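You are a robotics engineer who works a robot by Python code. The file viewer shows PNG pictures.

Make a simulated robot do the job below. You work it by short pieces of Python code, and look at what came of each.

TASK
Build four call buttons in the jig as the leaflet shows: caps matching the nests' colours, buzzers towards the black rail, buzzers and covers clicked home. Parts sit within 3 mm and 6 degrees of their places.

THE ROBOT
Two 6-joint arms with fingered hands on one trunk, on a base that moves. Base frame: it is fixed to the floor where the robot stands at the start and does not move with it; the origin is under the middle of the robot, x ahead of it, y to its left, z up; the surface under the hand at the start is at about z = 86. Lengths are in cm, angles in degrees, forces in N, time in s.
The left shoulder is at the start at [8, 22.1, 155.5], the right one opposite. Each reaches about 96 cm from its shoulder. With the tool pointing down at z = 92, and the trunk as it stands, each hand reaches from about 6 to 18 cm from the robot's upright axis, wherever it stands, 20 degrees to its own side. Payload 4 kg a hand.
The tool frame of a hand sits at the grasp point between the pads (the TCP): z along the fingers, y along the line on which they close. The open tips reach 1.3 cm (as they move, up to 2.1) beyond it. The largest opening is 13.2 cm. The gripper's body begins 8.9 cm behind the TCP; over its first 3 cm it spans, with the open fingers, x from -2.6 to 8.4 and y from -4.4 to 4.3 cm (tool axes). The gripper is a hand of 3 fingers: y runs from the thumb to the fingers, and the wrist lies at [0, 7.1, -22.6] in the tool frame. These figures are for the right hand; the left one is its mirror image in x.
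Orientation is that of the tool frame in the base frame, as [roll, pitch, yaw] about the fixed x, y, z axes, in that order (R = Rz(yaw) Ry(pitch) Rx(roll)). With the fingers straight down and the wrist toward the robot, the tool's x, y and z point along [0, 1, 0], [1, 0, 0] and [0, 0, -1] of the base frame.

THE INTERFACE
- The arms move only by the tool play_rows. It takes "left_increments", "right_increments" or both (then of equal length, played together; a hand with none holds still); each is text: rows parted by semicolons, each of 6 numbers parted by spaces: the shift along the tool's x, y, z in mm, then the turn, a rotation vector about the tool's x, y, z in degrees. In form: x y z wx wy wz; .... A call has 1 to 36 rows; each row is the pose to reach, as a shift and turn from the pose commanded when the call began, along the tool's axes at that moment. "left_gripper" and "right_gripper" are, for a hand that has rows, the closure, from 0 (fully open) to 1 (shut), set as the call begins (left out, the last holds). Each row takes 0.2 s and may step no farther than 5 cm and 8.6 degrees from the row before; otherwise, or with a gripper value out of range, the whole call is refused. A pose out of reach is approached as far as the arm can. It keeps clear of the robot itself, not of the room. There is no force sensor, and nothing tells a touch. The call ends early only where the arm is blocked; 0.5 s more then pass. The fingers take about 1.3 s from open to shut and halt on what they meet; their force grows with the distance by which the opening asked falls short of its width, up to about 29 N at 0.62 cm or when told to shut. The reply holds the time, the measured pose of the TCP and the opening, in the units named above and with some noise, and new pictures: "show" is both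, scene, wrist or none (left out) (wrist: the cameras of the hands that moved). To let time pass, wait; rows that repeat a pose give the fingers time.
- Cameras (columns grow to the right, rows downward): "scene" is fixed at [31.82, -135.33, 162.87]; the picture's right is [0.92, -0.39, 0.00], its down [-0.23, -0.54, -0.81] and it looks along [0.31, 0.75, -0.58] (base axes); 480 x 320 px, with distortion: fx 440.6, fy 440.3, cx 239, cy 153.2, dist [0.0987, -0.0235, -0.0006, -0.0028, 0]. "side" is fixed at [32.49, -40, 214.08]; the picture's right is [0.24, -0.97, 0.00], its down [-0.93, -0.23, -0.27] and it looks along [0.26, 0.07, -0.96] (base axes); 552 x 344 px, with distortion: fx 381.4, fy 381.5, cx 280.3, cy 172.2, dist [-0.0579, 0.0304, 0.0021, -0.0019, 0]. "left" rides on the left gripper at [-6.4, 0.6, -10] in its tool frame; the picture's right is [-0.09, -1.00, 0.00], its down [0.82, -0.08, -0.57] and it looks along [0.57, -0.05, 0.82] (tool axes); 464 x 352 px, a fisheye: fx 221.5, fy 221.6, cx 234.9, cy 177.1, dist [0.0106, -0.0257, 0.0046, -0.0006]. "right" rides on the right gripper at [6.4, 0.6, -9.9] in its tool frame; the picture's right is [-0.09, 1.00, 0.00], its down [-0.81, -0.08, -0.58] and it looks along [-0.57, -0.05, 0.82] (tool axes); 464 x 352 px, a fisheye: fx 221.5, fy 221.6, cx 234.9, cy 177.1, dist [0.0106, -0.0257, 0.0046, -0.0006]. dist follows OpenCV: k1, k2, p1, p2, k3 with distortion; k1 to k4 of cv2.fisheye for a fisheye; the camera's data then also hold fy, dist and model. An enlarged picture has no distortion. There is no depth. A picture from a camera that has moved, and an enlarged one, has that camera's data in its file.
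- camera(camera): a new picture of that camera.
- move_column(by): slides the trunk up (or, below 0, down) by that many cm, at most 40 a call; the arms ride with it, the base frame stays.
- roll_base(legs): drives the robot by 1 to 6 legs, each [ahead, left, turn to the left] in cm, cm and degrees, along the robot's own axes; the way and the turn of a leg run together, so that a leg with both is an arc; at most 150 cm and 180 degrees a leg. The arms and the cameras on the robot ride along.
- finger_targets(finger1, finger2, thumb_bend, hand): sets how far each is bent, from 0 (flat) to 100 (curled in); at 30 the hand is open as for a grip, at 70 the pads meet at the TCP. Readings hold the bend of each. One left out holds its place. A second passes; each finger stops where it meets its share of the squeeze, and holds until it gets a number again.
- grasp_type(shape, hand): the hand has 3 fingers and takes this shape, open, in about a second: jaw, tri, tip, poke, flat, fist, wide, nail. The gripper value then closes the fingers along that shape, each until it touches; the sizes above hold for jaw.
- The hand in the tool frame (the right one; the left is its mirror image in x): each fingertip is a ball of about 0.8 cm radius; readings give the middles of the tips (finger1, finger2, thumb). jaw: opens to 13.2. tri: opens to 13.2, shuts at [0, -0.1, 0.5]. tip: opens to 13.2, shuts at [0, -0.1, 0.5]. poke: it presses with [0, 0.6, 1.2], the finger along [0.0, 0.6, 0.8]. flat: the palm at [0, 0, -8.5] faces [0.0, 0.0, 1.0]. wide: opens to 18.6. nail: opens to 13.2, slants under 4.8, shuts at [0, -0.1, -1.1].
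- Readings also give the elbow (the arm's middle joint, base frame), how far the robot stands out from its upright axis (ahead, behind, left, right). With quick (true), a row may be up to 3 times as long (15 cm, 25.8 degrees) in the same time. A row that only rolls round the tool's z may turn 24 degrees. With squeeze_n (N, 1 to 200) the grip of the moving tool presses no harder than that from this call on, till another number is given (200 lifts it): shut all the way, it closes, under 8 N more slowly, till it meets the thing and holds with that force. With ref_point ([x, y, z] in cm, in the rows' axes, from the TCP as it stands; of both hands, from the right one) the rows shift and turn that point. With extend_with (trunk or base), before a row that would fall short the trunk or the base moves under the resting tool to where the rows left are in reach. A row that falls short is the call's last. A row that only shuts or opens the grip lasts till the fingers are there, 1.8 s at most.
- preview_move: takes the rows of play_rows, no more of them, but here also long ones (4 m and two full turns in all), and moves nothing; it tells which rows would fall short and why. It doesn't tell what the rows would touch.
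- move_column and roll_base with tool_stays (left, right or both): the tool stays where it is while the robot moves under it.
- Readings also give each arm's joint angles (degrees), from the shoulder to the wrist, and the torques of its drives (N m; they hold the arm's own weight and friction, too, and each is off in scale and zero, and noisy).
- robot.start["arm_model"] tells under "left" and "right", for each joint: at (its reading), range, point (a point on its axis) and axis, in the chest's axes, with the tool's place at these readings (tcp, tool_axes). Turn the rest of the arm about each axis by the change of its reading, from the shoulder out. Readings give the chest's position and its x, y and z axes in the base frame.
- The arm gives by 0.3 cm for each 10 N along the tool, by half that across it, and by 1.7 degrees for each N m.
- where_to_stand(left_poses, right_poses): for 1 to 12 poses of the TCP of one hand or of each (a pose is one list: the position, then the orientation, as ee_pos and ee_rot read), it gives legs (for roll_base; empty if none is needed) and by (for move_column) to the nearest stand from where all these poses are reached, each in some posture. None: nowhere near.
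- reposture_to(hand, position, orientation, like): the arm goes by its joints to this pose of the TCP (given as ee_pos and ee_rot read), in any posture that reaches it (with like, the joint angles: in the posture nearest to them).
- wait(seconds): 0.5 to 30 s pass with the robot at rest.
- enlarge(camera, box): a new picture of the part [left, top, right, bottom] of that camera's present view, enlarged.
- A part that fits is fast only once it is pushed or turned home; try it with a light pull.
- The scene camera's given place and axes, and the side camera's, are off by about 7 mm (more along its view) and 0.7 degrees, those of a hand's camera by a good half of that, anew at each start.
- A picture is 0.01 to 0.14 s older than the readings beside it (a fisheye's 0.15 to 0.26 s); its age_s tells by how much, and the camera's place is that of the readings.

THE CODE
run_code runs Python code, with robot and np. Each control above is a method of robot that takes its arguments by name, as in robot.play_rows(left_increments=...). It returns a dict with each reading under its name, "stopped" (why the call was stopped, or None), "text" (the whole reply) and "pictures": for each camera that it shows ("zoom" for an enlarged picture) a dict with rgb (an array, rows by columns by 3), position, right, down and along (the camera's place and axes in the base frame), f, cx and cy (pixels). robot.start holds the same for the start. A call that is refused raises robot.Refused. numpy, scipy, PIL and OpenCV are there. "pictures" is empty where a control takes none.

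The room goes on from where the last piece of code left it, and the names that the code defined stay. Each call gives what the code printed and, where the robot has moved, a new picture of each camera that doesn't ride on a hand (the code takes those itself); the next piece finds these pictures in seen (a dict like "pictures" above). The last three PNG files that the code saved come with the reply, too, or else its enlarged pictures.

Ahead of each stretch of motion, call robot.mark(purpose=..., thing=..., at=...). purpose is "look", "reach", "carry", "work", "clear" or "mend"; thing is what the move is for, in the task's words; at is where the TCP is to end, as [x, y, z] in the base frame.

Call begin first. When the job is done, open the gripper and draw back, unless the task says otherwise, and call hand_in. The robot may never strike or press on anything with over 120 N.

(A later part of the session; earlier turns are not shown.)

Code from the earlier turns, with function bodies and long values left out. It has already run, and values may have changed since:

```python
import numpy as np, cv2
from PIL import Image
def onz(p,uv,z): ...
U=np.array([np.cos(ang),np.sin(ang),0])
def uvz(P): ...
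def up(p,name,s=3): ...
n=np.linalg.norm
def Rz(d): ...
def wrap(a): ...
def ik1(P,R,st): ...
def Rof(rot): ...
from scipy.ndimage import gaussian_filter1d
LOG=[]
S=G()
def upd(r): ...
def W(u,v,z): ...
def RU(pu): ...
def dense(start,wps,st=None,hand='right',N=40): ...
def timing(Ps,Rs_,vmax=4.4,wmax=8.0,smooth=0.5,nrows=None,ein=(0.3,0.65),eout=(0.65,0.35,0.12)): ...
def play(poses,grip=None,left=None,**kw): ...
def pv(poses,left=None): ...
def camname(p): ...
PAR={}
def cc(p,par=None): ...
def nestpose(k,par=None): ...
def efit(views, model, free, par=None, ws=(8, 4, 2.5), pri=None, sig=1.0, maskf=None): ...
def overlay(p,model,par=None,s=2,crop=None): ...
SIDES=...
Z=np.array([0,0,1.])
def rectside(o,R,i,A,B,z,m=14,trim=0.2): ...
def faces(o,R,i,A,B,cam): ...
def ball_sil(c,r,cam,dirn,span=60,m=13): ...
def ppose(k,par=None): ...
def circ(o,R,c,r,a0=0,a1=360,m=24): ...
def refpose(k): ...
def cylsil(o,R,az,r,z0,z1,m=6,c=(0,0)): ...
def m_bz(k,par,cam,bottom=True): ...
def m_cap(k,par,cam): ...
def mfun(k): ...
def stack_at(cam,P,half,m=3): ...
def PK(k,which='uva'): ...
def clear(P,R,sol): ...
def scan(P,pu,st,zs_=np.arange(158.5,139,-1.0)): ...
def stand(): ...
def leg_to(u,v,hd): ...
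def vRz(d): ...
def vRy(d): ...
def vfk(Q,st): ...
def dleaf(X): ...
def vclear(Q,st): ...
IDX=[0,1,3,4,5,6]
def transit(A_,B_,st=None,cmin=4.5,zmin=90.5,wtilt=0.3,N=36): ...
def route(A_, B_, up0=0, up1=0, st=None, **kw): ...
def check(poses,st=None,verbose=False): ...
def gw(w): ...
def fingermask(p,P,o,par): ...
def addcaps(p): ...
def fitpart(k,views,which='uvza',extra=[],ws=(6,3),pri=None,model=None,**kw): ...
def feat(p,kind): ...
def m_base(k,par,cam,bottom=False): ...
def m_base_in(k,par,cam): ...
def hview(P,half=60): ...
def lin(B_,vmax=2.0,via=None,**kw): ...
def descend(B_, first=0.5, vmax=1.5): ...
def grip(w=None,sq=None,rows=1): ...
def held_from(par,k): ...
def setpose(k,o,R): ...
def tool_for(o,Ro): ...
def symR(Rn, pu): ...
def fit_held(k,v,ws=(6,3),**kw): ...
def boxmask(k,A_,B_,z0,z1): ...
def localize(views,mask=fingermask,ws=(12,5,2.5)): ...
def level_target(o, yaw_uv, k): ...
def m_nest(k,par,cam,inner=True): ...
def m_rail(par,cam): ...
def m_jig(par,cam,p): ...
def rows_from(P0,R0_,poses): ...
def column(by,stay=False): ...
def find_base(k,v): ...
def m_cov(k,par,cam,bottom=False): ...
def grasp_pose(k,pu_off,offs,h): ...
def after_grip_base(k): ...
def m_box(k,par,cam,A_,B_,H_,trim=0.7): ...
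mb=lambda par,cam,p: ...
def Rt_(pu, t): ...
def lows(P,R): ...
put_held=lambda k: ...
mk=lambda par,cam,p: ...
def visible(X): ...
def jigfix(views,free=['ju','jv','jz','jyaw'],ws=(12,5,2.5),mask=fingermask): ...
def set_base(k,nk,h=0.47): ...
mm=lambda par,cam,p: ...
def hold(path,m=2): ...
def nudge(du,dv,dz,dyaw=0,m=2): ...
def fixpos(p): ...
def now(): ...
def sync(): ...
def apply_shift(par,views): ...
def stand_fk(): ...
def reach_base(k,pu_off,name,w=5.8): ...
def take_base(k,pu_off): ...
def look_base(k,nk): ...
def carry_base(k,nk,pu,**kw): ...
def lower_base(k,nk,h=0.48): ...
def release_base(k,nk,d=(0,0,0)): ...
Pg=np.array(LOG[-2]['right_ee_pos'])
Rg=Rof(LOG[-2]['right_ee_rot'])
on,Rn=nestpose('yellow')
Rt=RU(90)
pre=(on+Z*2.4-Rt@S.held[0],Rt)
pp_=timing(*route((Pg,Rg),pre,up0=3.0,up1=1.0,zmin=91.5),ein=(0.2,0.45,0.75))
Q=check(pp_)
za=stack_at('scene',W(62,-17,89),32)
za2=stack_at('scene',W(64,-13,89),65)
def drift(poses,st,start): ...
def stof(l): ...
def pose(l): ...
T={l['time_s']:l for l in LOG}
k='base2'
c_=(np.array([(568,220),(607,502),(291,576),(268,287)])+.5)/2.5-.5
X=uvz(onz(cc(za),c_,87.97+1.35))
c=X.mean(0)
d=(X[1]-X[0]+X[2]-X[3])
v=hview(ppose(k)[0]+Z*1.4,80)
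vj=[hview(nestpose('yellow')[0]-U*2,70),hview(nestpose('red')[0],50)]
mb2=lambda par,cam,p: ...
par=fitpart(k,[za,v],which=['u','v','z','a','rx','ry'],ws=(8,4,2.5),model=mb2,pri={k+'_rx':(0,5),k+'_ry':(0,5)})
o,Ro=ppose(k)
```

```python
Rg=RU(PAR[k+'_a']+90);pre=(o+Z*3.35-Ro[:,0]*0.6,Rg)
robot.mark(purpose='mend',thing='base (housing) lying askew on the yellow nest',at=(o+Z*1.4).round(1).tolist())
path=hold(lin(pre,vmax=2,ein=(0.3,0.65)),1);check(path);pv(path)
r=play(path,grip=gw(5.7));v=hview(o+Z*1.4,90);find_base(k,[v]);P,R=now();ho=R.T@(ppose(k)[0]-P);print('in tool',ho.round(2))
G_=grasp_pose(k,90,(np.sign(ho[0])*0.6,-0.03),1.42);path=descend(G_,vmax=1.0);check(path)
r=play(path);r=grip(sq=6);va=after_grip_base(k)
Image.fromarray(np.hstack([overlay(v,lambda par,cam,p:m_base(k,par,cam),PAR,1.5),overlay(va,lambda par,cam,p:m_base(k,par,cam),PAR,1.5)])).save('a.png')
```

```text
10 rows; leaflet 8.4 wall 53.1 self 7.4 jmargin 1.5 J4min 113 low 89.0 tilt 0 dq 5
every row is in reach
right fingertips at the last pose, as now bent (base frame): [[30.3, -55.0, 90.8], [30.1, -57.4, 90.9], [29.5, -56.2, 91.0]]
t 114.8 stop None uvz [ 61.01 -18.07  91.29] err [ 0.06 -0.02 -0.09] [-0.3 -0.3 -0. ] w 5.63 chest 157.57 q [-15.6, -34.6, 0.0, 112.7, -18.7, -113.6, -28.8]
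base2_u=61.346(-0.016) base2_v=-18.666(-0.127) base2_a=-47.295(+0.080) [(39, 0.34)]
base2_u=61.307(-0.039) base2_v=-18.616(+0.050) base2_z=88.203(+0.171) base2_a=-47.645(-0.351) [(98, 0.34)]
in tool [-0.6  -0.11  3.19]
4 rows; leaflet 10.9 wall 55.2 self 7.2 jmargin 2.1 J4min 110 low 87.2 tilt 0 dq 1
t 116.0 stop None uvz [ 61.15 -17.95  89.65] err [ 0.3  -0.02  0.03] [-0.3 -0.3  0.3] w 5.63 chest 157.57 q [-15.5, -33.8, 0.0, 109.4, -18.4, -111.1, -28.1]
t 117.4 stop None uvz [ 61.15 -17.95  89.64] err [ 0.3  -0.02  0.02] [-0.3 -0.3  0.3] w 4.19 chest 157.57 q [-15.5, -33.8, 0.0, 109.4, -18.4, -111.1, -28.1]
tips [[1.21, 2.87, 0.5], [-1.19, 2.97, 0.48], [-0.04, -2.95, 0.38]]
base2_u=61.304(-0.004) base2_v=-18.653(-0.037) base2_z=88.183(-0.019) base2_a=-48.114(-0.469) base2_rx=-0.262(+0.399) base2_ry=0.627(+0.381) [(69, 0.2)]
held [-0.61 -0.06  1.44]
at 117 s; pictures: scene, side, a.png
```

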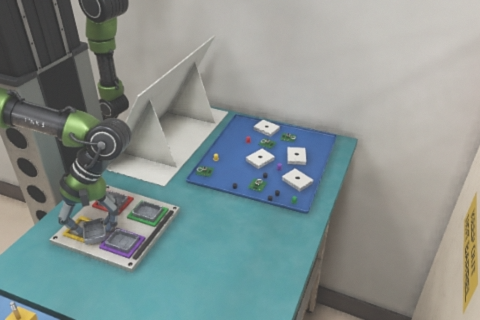

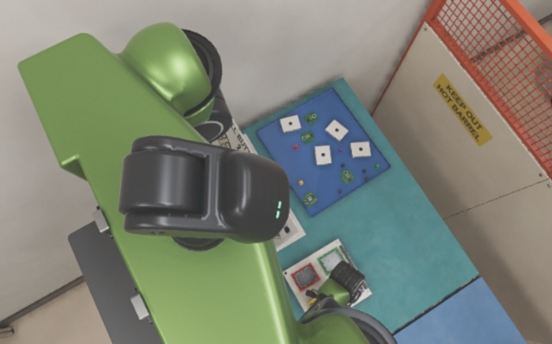

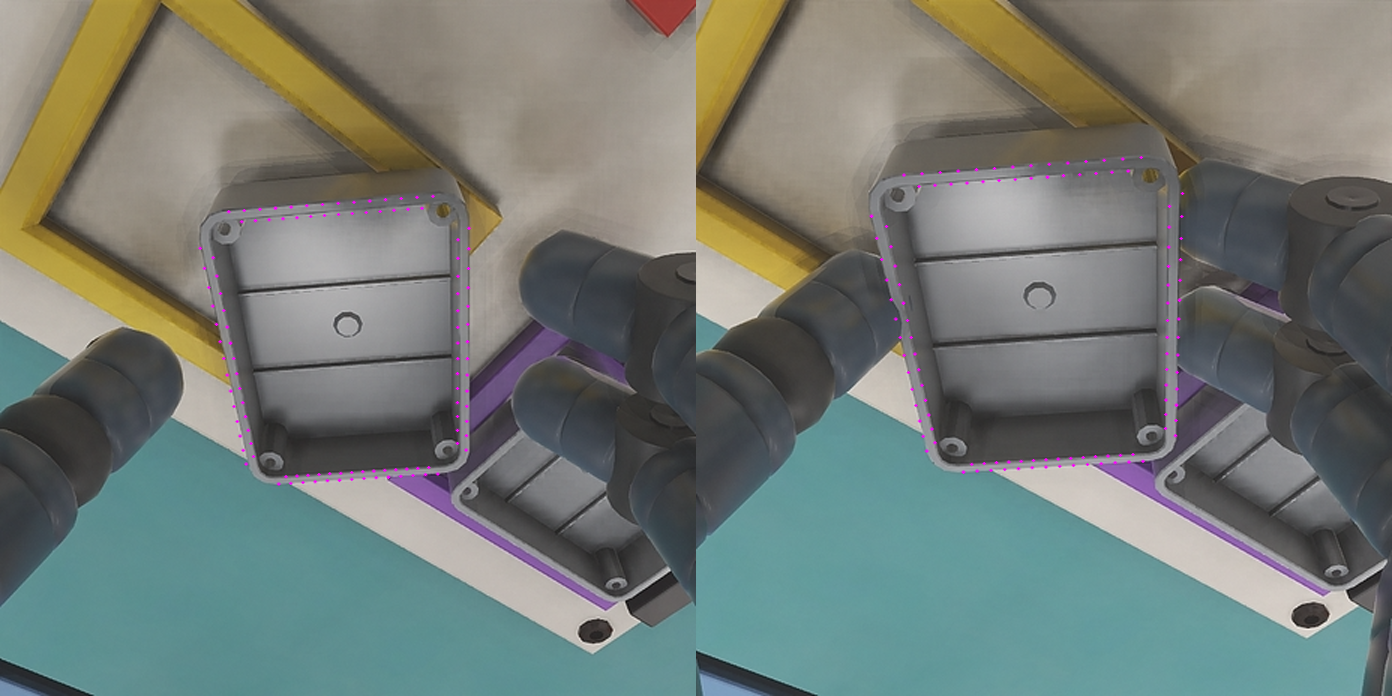

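```python
on,Rn=nestpose('yellow');T_=level_target(on+Z*1.7,PAR['jyaw'],k);P0_,R0__=S.cmd['right']
path=hold(timing(*dense(S.cmd['right'],[(P0_+Z*1.0,R0__),T_]),vmax=1.5,wmax=7),1);check(path);pv(path)
robot.mark(purpose='carry',thing='base (housing) to the yellow nest',at=(T_[0]-Z*1.2).round(1).tolist())
r=play(path);im=look_base(k,'yellow');im2=lower_base(k,'yellow',0.52)
Image.fromarray(np.hstack([im,im2])).save('a.png')
```

```text
12 rows; leaflet 8.3 wall 53.0 self 7.3 jmargin 3.6 J4min 111 low 87.6 tilt 0 dq 5
every row is in reach
right fingertips at the last pose, as now bent (base frame): [[28.8, -51.2, 89.9], [30.5, -52.9, 89.9], [25.5, -56.2, 90.0]]
t 120.0 stop None uvz [ 57.92 -18.11  90.37] err [ 0.04  0.01 -0.16] [-0.  -0.1 -0.1] w 4.15 chest 157.58 q [-46.7, -43.0, 0.0, 114.3, -27.0, -101.1, -41.9]
base2_u=58.459(-0.053) base2_v=-18.186(+0.018) base2_z=89.148(+0.058) base2_a=0.328(+0.467) base2_rx=0.105(+0.499) base2_ry=1.245(+0.395) [(53, 0.24)]
held [-0.56 -0.05  1.39]
jig shift {'ju': -0.007, 'jv': 0.078, 'jz': 0.07} [(76, 0.99), (32, 1.01), (0, None), (23, 0.76)]
part-nest [-0.05 -0.07  1.69] 0.3
4 rows; leaflet 8.4 wall 53.0 self 13.6 jmargin 15.2 J4min 112 low 86.9 tilt 0 dq 1
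t 121.0 stop None uvz [ 58.14 -17.92  89.41] err [0.3  0.04 0.11] [-0.1 -0.2  0.3] w 4.17 chest 157.56 q [-47.1, -42.3, 0.0, 112.3, -26.7, -100.0, -41.0]
base2_u=58.581(+0.060) base2_v=-18.222(-0.029) base2_z=87.845(-0.068) base2_a=0.567(+0.100) base2_rx=0.325(+0.189) base2_ry=0.177(-0.956) [(61, 0.21)]
held [-0.62 -0.08  1.45]
jig shift {'ju': 0.062, 'jv': -0.212, 'jz': -0.131} [(117, 0.23), (49, 0.36), (3, 0.31), (69, 0.26)]
part-nest [0.   0.19 0.58] 0.6
at 121 s; pictures: scene, side, a.png
```

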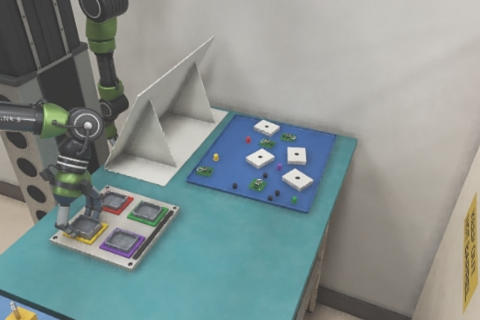

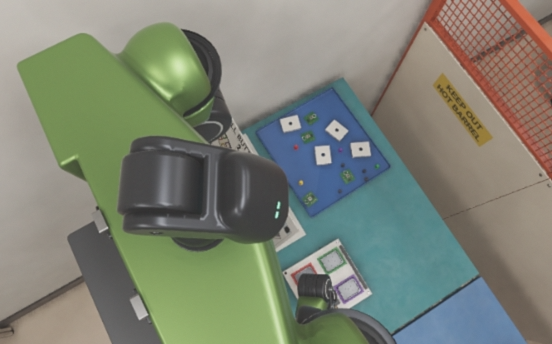

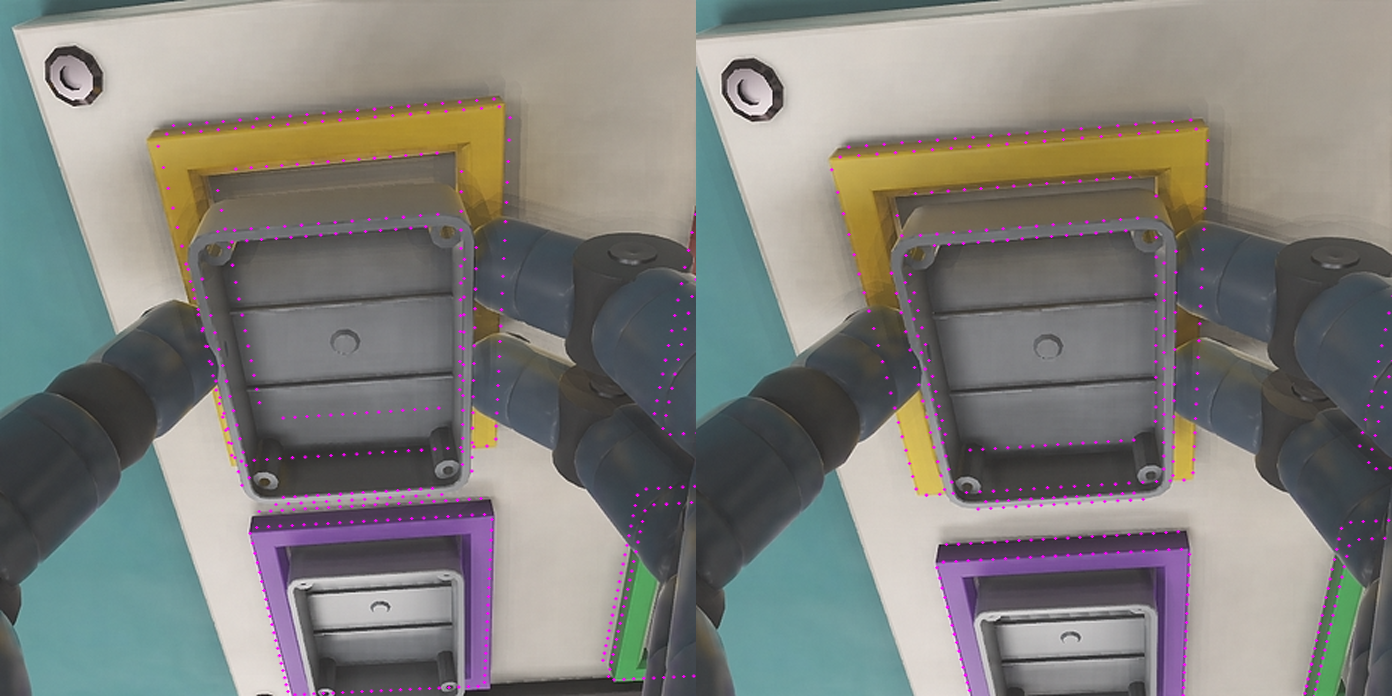

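```python
def jigfix(views,free=['ju','jv','jz','jyaw'],ws=(12,5,2.5),mask=fingermask):
    par,sd_=efit(views,m_jig,free,ws=(16,12,8,5,2.5),maskf=mask)
    print('jig shift',{k:round(float(par[k]-PAR[k]),3) for k in free},efit.info);return par
r=nudge(0,-0.18,-0.04,-0.4,m=0)
im,ok=release_base(k,'yellow');Image.fromarray(im).save('a.png');print(ok)
```

```text
t 121.7 stop None uvz [ 58.14 -17.98  89.41] err [ 0.28 -0.08  0.02] [ 0.1 -0.2  0.2] w 4.18 chest 157.55 q [-46.1, -42.4, 0.0, 112.4, -26.9, -99.6, -41.4]
t 123.2 stop None uvz [ 57.97 -18.13  89.22] err [ 0.05 -0.06 -0.17] [-0.1 -0.2  0.1] w 5.49 chest 157.51 q [-46.0, -42.2, 0.0, 111.8, -27.0, -99.4, -41.3]
jig shift {'ju': -0.017, 'jv': 0.008, 'jz': 0.2} [(126, 0.23), (41, 0.24), (3, 0.3), (88, 0.15)]
base2_u=58.524(+0.006) base2_v=-18.223(-0.026) base2_z=87.409(+0.017) base2_a=0.644(+0.515) base2_rx=0.819(+0.819) base2_ry=-0.632(-0.632) [(91, 0.24)]
base2_u=58.506(-0.011) base2_v=-18.226(-0.029) [(73, 0.4)]
True
at 123 s; pictures: scene, side, a.png
```

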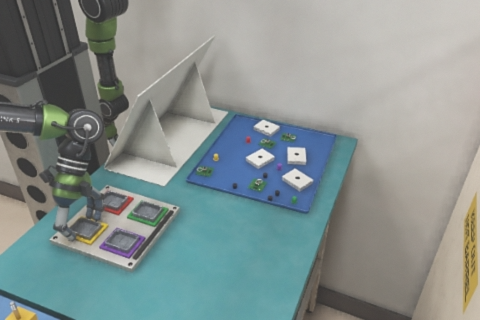

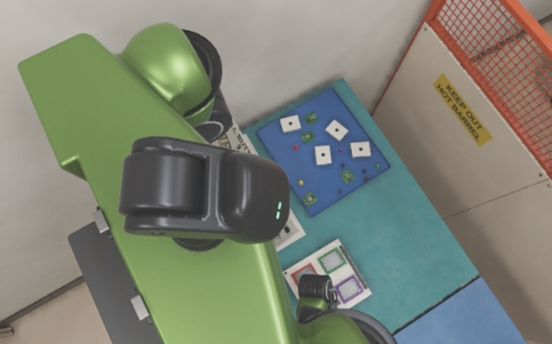

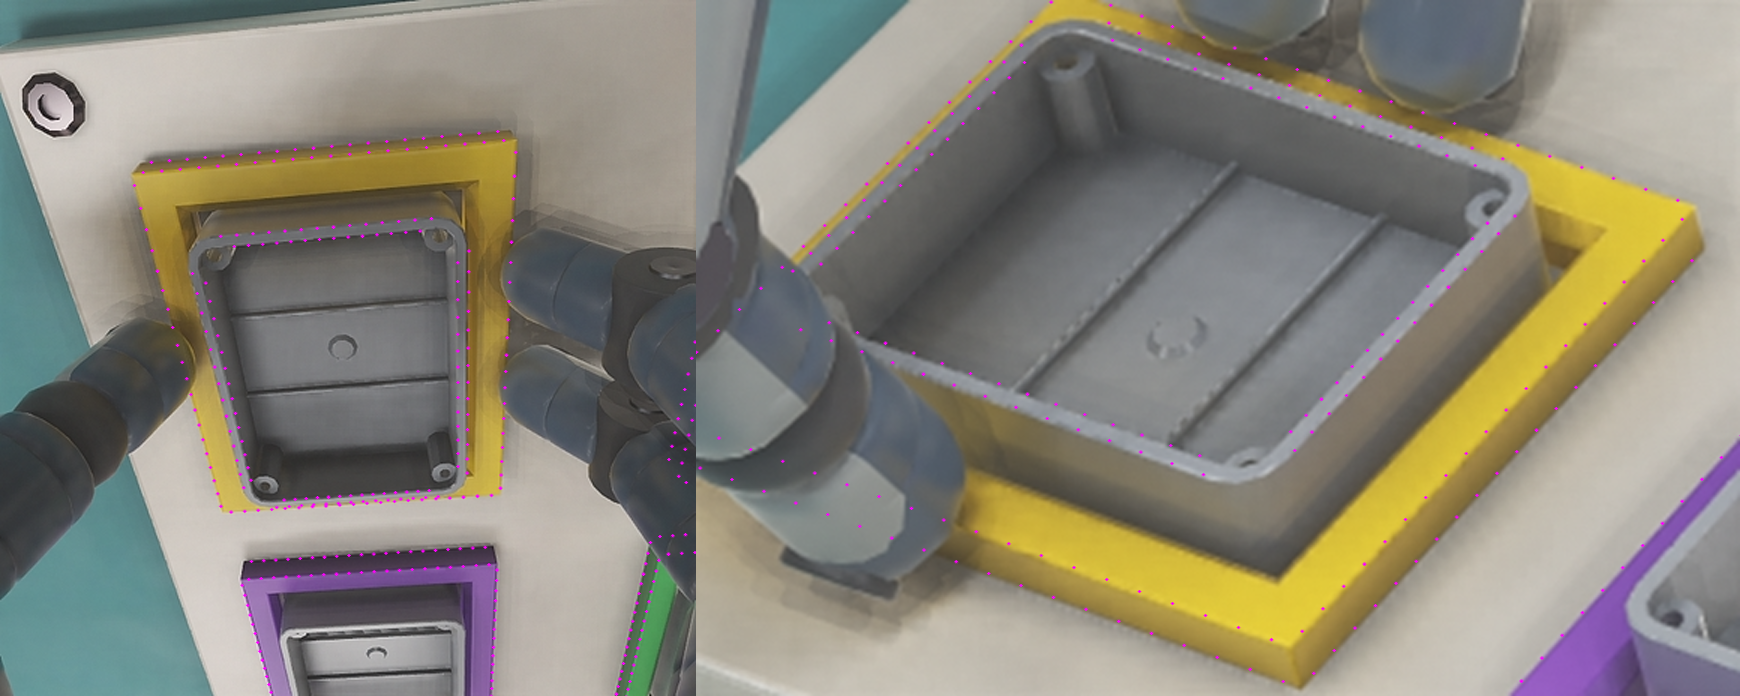

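```python
robot.mark(purpose='clear',thing='base (housing) in the yellow nest',at=(S.cmd['right'][0]+Z*3.5+U*1.5).round(1).tolist())
P0_,R0__=S.cmd['right'];path=lin((P0_+Z*3.5+U*1.5,R0__),vmax=2.2,via=[(P0_+Z*2,R0__)],eout=(0.5,));check(path);r=play(path)
r=upd(robot.grasp_type(shape='nail',hand='right'));print(r['right_fingertips'],r['right_bend'],r['right_width'])
k='brd2';o,_=ppose(k);Rg=RU(PAR[k+'_a']-90);pre=(o+Z*3.6,Rg)
path=hold(timing(*route(S.cmd['right'],pre,up1=0.7,zmin=91.5)),1);check(path);pv(path)
robot.mark(purpose='reach',thing='circuit board near the tray front',at=(o+Z*0.5).round(1).tolist())
r=play(path,grip=gw(4.7));print(r['right_fingertips'],r['right_bend'],r['right_width'])
P,R=now();v=hview(P+R[:,2]*1.0,95);za=stack_at('scene',P,26)
Image.fromarray(np.hstack([overlay(za,lambda *a:[],PAR,2.175),overlay(v,lambda *a:[],PAR,1.5)])).save('a.png')
```

```text
3 rows; leaflet 8.4 wall 53.0 self 12.4 jmargin 13.8 J4min 114 low 87.8 tilt 0 dq 5
t 124.3 stop None uvz [ 59.36 -17.96  92.67] err [ 0.09  0.15 -0.02] [-0.  -0.1  0. ] w 5.48 chest 157.51 q [-39.4, -42.9, 0.0, 118.3, -30.5, -101.5, -49.8]
[[1.18, 7.33, 0.63], [-1.24, 7.19, 0.64], [-0.07, -7.47, 0.46]] [31.0, 31.0, 26.0] 13.18
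18 rows; leaflet 4.7 wall 25.3 self 10.5 jmargin 4.7 J4min 43 low 87.6 tilt 23 dq 15
every row is in reach
right fingertips at the last pose, as now bent (base frame): [[77.8, -58.5, 89.4], [75.9, -60.1, 89.4], [66.8, -48.5, 89.5]]
t 130.0 stop None uvz [88.86 13.75 90.07] err [ 0.1  -0.05  0.02] [-0.4  0.  -0. ] w 4.64 chest 157.45 q [-35.0, 29.6, 0.0, 42.4, 23.0, -104.7, 36.0]
[[1.2, 3.04, -1.12], [-1.24, 3.08, -1.12], [0.03, -3.19, -1.19]] [60.0, 60.0, 48.0] 4.64
at 130 s; pictures: scene, side, a.png
```

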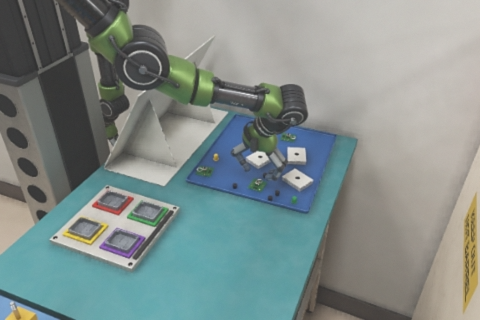

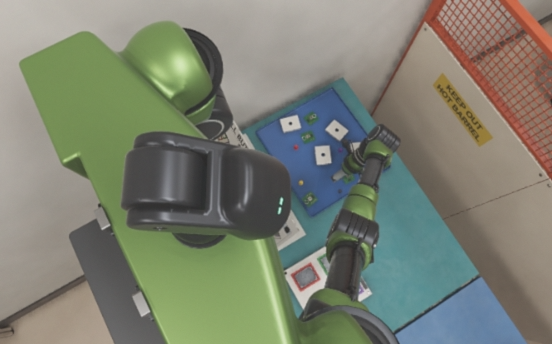

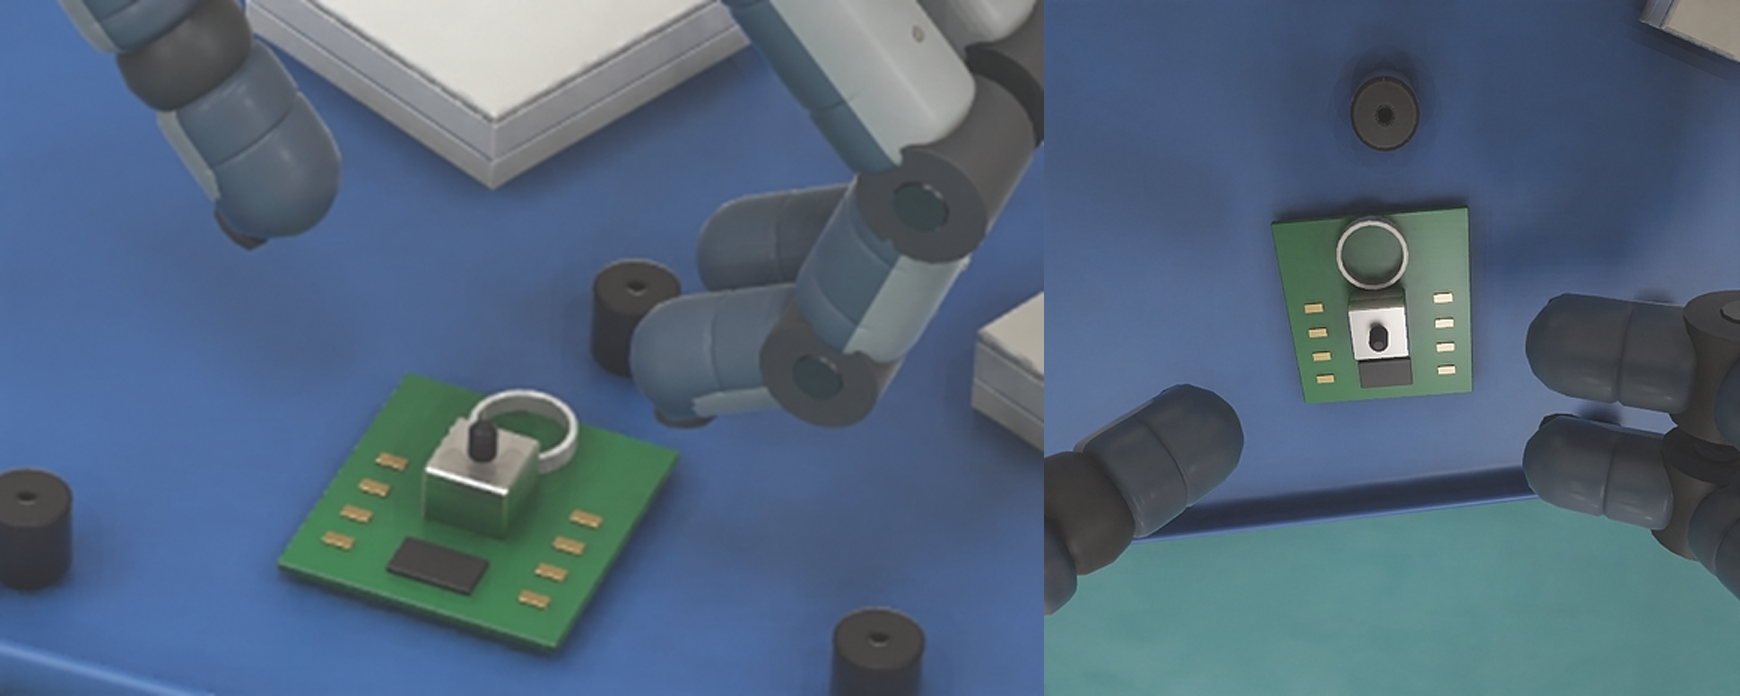

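```python
tips=np.array(r['right_fingertips'])
z1=stack_at('scene',P+R@tips[2],9);z2=stack_at('scene',P+R@tips[1],9)
z3=stack_at('side',P+R@tips[1],20)
def grid(c):
    pts=[c+np.array([0,y,z]) for y in np.arange(-1,1.01,0.5) for z in np.arange(-1,1.51,0.5)];return lambda par,cam,p:[(P+np.array(pts)@R.T,0),ball_sil(P+R@c,0.8,cam,R[:,2],180,40)]
Image.fromarray(np.hstack([overlay(z1,grid(tips[2]),PAR,1.6),overlay(z2,grid(tips[1]),PAR,1.6)])).save('a.png')
def m_brd(k,par,cam,outline=True,ring=True,switch=True):
    o,R=ppose(k,par);o0,R0_=refpose(k);E=[]
    for i in range(4):
        nn=R0_@SIDES[i][0];f=faces(o0,R0_,i,2.18,1.98,cam)/(cam[2]-o0[2])
        if outline:E.append((*rectside(o,R,i,par['pA'],par['pB'],par['pt'],16,0.15),'green',8,-nn) if f<0.1 else (*rectside(o,R,i,par['pA'],par['pB'],par['pt'],16,0.15),'lum',4,-nn))
        if switch:E.append((*rectside(o,R,i,par['sw'],par['sw'],par['sh'],6,0.15),'grey',8,-nn))
    if ring:
        P,T=circ(o,R,(par['rx'],0,par['rh']),par['ro'],m=28);E.append((P,T,'grey',8,-np.cross(T,Z)))
        P,T=circ(o,R,(par['rx'],0,par['rh']),par['ri'],m=28);E.append((P,T,'grey',8,np.cross(T,Z)))
    return E
vb=hview(o+Z*0.4,48)
par=fitpart(k,[vb],which='uva',ws=(20,10,5),model=lambda par,cam,p:m_brd(k,par,cam,ring=False,switch=False));PAR.update(par)
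par=fitpart(k,[vb],ws=(5,3));PAR.update(par)
p2=fitpart(k,[vb],which='uva',extra=['pA','pB','sw','ro','ri','rx'],ws=(4,2.5))
Image.fromarray(overlay(vb,lambda par,cam,p:m_brd(k,par,cam),p2,2)).save('b.png')
```

```text
brd2_u=88.617(-0.139) brd2_v=13.442(-0.273) brd2_a=88.253(-0.291) [(52, 1.37)]
brd2_u=88.597(-0.020) brd2_v=13.512(+0.069) brd2_z=86.617(+0.167) brd2_a=88.355(+0.102) [(118, 0.48)]
brd2_u=88.598(+0.001) brd2_v=13.510(-0.001) brd2_a=88.370(+0.014) pA=2.177(-0.003) pB=1.996(+0.011) sw=0.570(-0.020) ro=0.727(-0.013) ri=0.634(-0.001) rx=1.463(+0.003) [(135, 0.09)]
at 130 s; pictures: a.png, b.png
```

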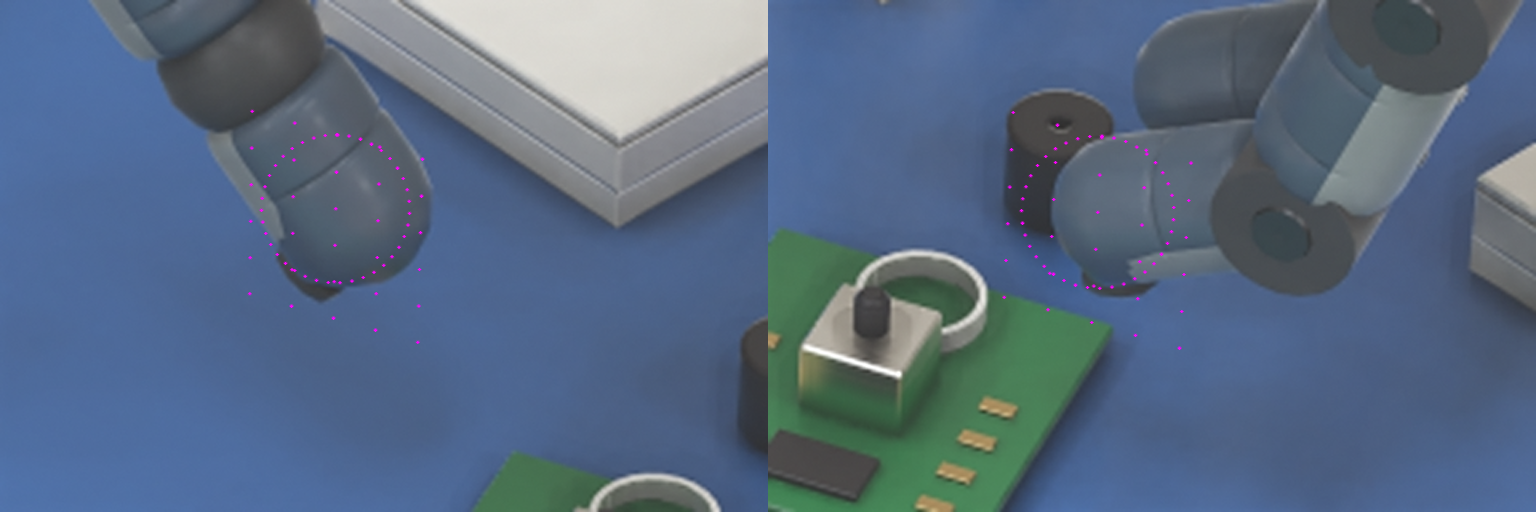

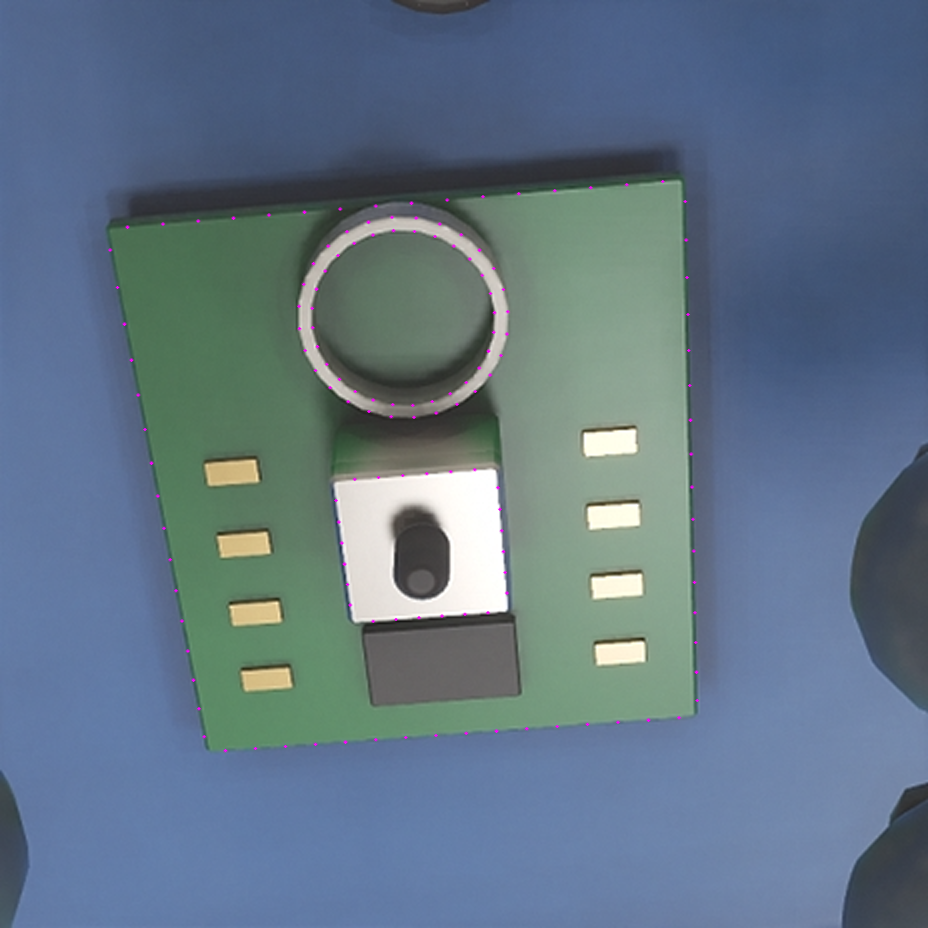

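```python
PAR.update(pB=1.995,sw=0.572,ro=0.728)
def grasp_pose(k,pu_off,offs,h):
    o,_=ppose(k);P,R=now();pu=np.degrees(np.arctan2(R[1,1],R[0,1]))+45.7
    d=wrap(2*(PAR[k+'_a']+pu_off-pu))/2;Rc=Rz(d)@S.cmd['right'][1]
    return o+Z*h-RU(pu+d)@np.array([offs[0],offs[1],0]),Rc
def find_brd(k,vb,ws=(24,12,6),**kw):
    par=fitpart(k,vb,which='uva',ws=ws,model=lambda par,cam,p:m_brd(k,par,cam,ring=False,switch=False));PAR.update(par)
    par=fitpart(k,vb,ws=(6,4,2.5),**kw);PAR.update(par)
find_brd(k,[vb],ws=(6,))
G_=grasp_pose(k,90,(0,-0.25),-0.28);path=hold(descend(G_,vmax=1.3),1);check(path)
r=play(path,squeeze_n=5);print(r['right_fingertips'],r['right_joint torques'],LOG[-2]['right_joint torques'])
P,R=now();o,_=ppose(k);vb=hview(o+Z*0.3,80);za=stack_at('scene',o,20)
par=fitpart(k,[vb],ws=(8,4,2.5));print('board in tool',(R.T@(ppose(k,par)[0]-P)).round(2))
Image.fromarray(np.hstack([overlay(za,lambda *a:[],PAR,2.175),overlay(vb,lambda par,cam,p:m_brd(k,par,cam),par,1.5)])).save('a.png')
```

```text
brd2_u=88.599(+0.003) brd2_v=13.510(-0.001) brd2_a=88.335(-0.020) [(62, 0.13)]
brd2_u=88.597(-0.002) brd2_v=13.508(-0.002) brd2_z=86.612(-0.006) brd2_a=88.372(+0.037) [(129, 0.11)]
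6 rows; leaflet 10.7 wall 25.4 self 19.2 jmargin 11.4 J4min 19 low 83.9 tilt 0 dq 7
t 131.5 stop None uvz [88.95 13.63 86.33] err [ 0.17  0.02 -0.  ] [-0.4 -0.1  0. ] w 4.66 chest 157.46 q [-34.8, 38.0, 0.0, 20.0, 22.1, -91.6, 30.4]
[[1.2, 3.04, -1.12], [-1.24, 3.08, -1.12], [0.03, -3.19, -1.19]] [-0.18, 16.05, -0.5, 4.41, 0.11, -0.25, 0.02] [0.73, 16.31, -0.49, 5.87, 0.27, -0.44, 0.04]
brd2_u=88.669(+0.072) brd2_v=13.591(+0.083) brd2_z=86.421(-0.190) brd2_a=88.335(-0.038) [(130, 0.11)]
board in tool [ 0.08 -0.18 -0.09]
at 131 s; pictures: scene, side, a.png
```

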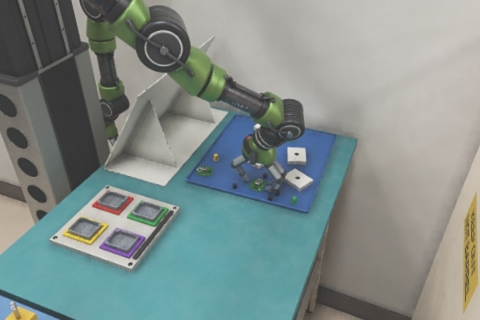

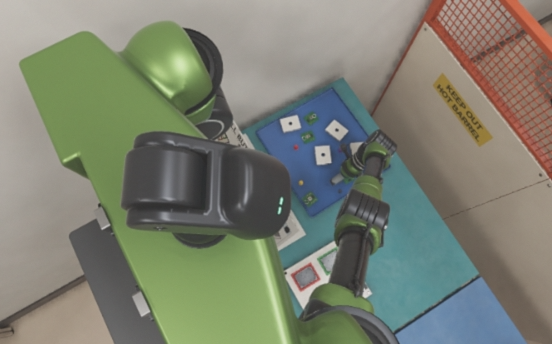

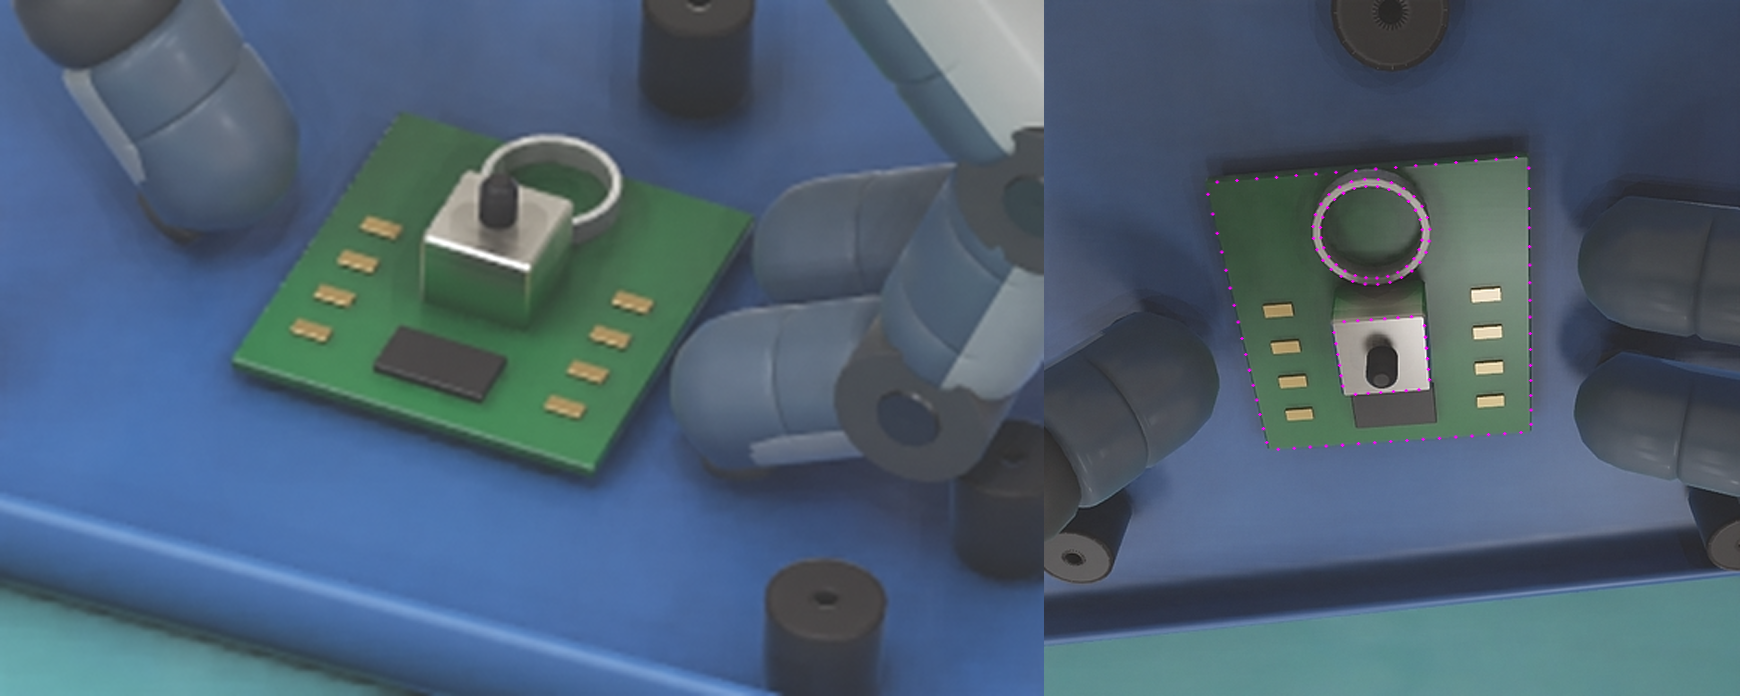

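```python
r=grip(sq=5,rows=1);print(r['right_joint torques'],r['right_bend'])
P,R=now();vb=hview(o+Z*0.3,80);za=stack_at('scene',o,20)
par=fitpart(k,[vb],which=['u','v','z','a','rx','ry'],ws=(14,8,4,2.5));print('board in tool',(R.T@(ppose(k,par)[0]-P)).round(2))
Image.fromarray(np.hstack([overlay(za,lambda *a:[],PAR,2.175),overlay(vb,lambda par,cam,p:m_brd(k,par,cam),par,1.5)])).save('a.png')
```

```text
t 132.7 stop None uvz [88.96 13.62 86.33] err [ 0.17  0.01 -0.  ] [-0.4  0.1  0. ] w 2.88 chest 157.45 q [-34.8, 38.5, 0.0, 19.0, 22.1, -91.3, 30.1]
tips [[1.17, 2.3, -1.13], [-1.14, 2.32, -1.13], [0.0, -2.18, -1.18]]
[0.65, 16.32, -0.51, 4.21, 0.05, -0.26, 0.0] [65.0, 66.0, 48.0]
brd2_u=88.777(+0.180) brd2_v=13.572(+0.064) brd2_z=86.557(-0.055) brd2_a=88.661(+0.288) brd2_rx=-0.895(-0.895) brd2_ry=-0.053(-0.053) [(101, 0.09)]
board in tool [ 0.07 -0.07 -0.23]
at 133 s; pictures: scene, side, a.png
```

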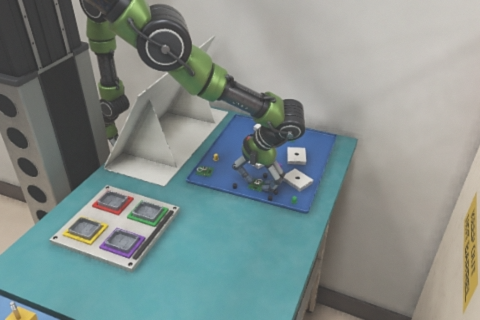

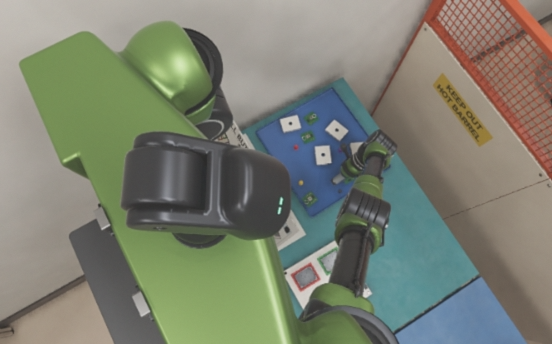

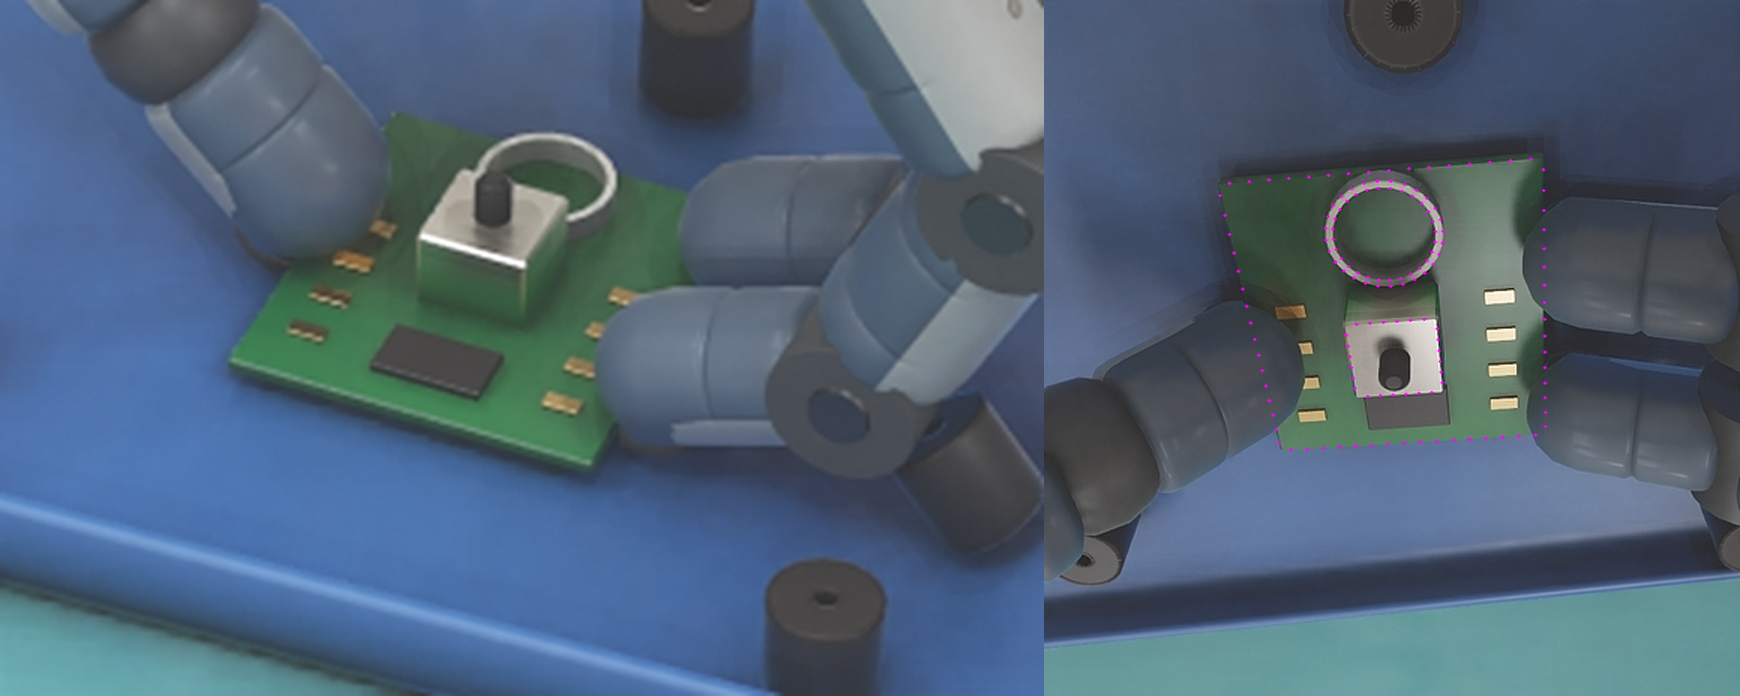

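```python
PAR.update(par);S.held=held_from(par,k)
ob=ppose('bz2')[0];z1=stack_at('scene',ob+Z*0.6,10);z2=stack_at('side',ob+Z*0.6,14)
mk=lambda par,cam,p:m_bz('bz2',par,cam)
Image.fromarray(np.hstack([overlay(z1,mk,PAR,1.7)[:540],overlay(z2,mk,PAR,1.56)[:540]])).save('a.png')
```

```text
at 133 s; pictures: a.png
```

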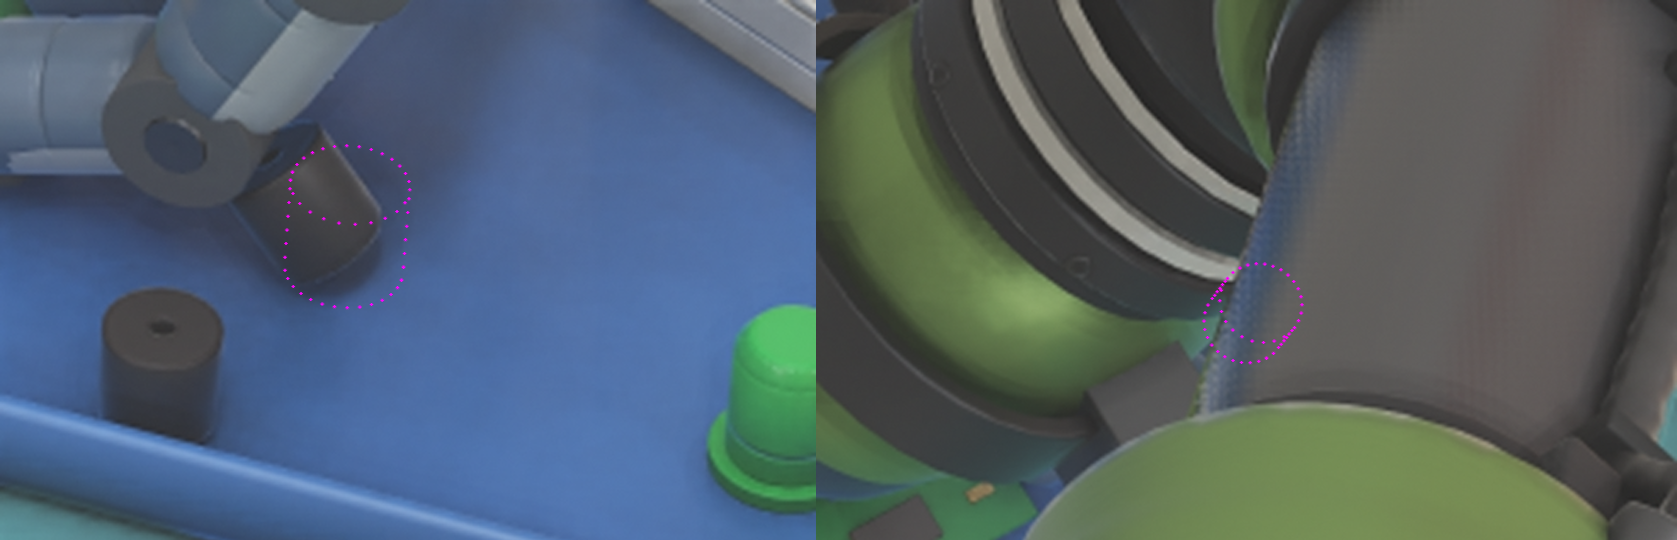

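```python
robot.mark(purpose='carry',thing='circuit board to the base in the green nest',at=(nestpose('green')[0]+Z*1.4).round(1).tolist())
P0_,R0__=S.cmd['right'];path=[(P0_+W(du,0,dz),R0__) for du,dz in[(0.03,0.2),(0.15,0.4),(0.3,0.65),(0.4,1.1),(0.4,1.9),(0.4,2.6),(0.4,3.0),(0.4,3.0)]]
r=play(path);print(r['right_fingertips'])
def look_held_brd(k,half=75):
    put_held(k);vb=hview(ppose(k)[0]+Z*0.3,half);fit_held(k,[vb],ws=(14,8,4,2.5));return vb
vb=look_held_brd(k);za=stack_at('scene',W(91,13,88),24)
Image.fromarray(np.hstack([overlay(za,lambda *a:[],PAR,2.175),overlay(vb,lambda par,cam,p:m_brd(k,par,cam),PAR,1.5)])).save('a.png')
```

```text
t 135.0 stop None uvz [89.39 13.44 89.21] err [ 0.06 -0.15 -0.12] [-0.4  0.1  0. ] w 0.02 chest 157.45 q [-34.5, 31.4, 0.0, 37.9, 22.5, -102.3, 34.4]
[[1.21, 0.55, -1.2], [-1.19, 0.47, -1.19], [-0.04, -0.62, -1.32]]
brd2_u=88.643(-0.535) brd2_v=12.414(-1.158) brd2_z=86.953(-2.604) brd2_a=89.207(+0.563) brd2_rx=0.873(+1.759) brd2_ry=0.757(+0.817) [(18, 0.1)]
held [-1.08 -0.58  2.39]
at 135 s; pictures: scene, side, a.png
```

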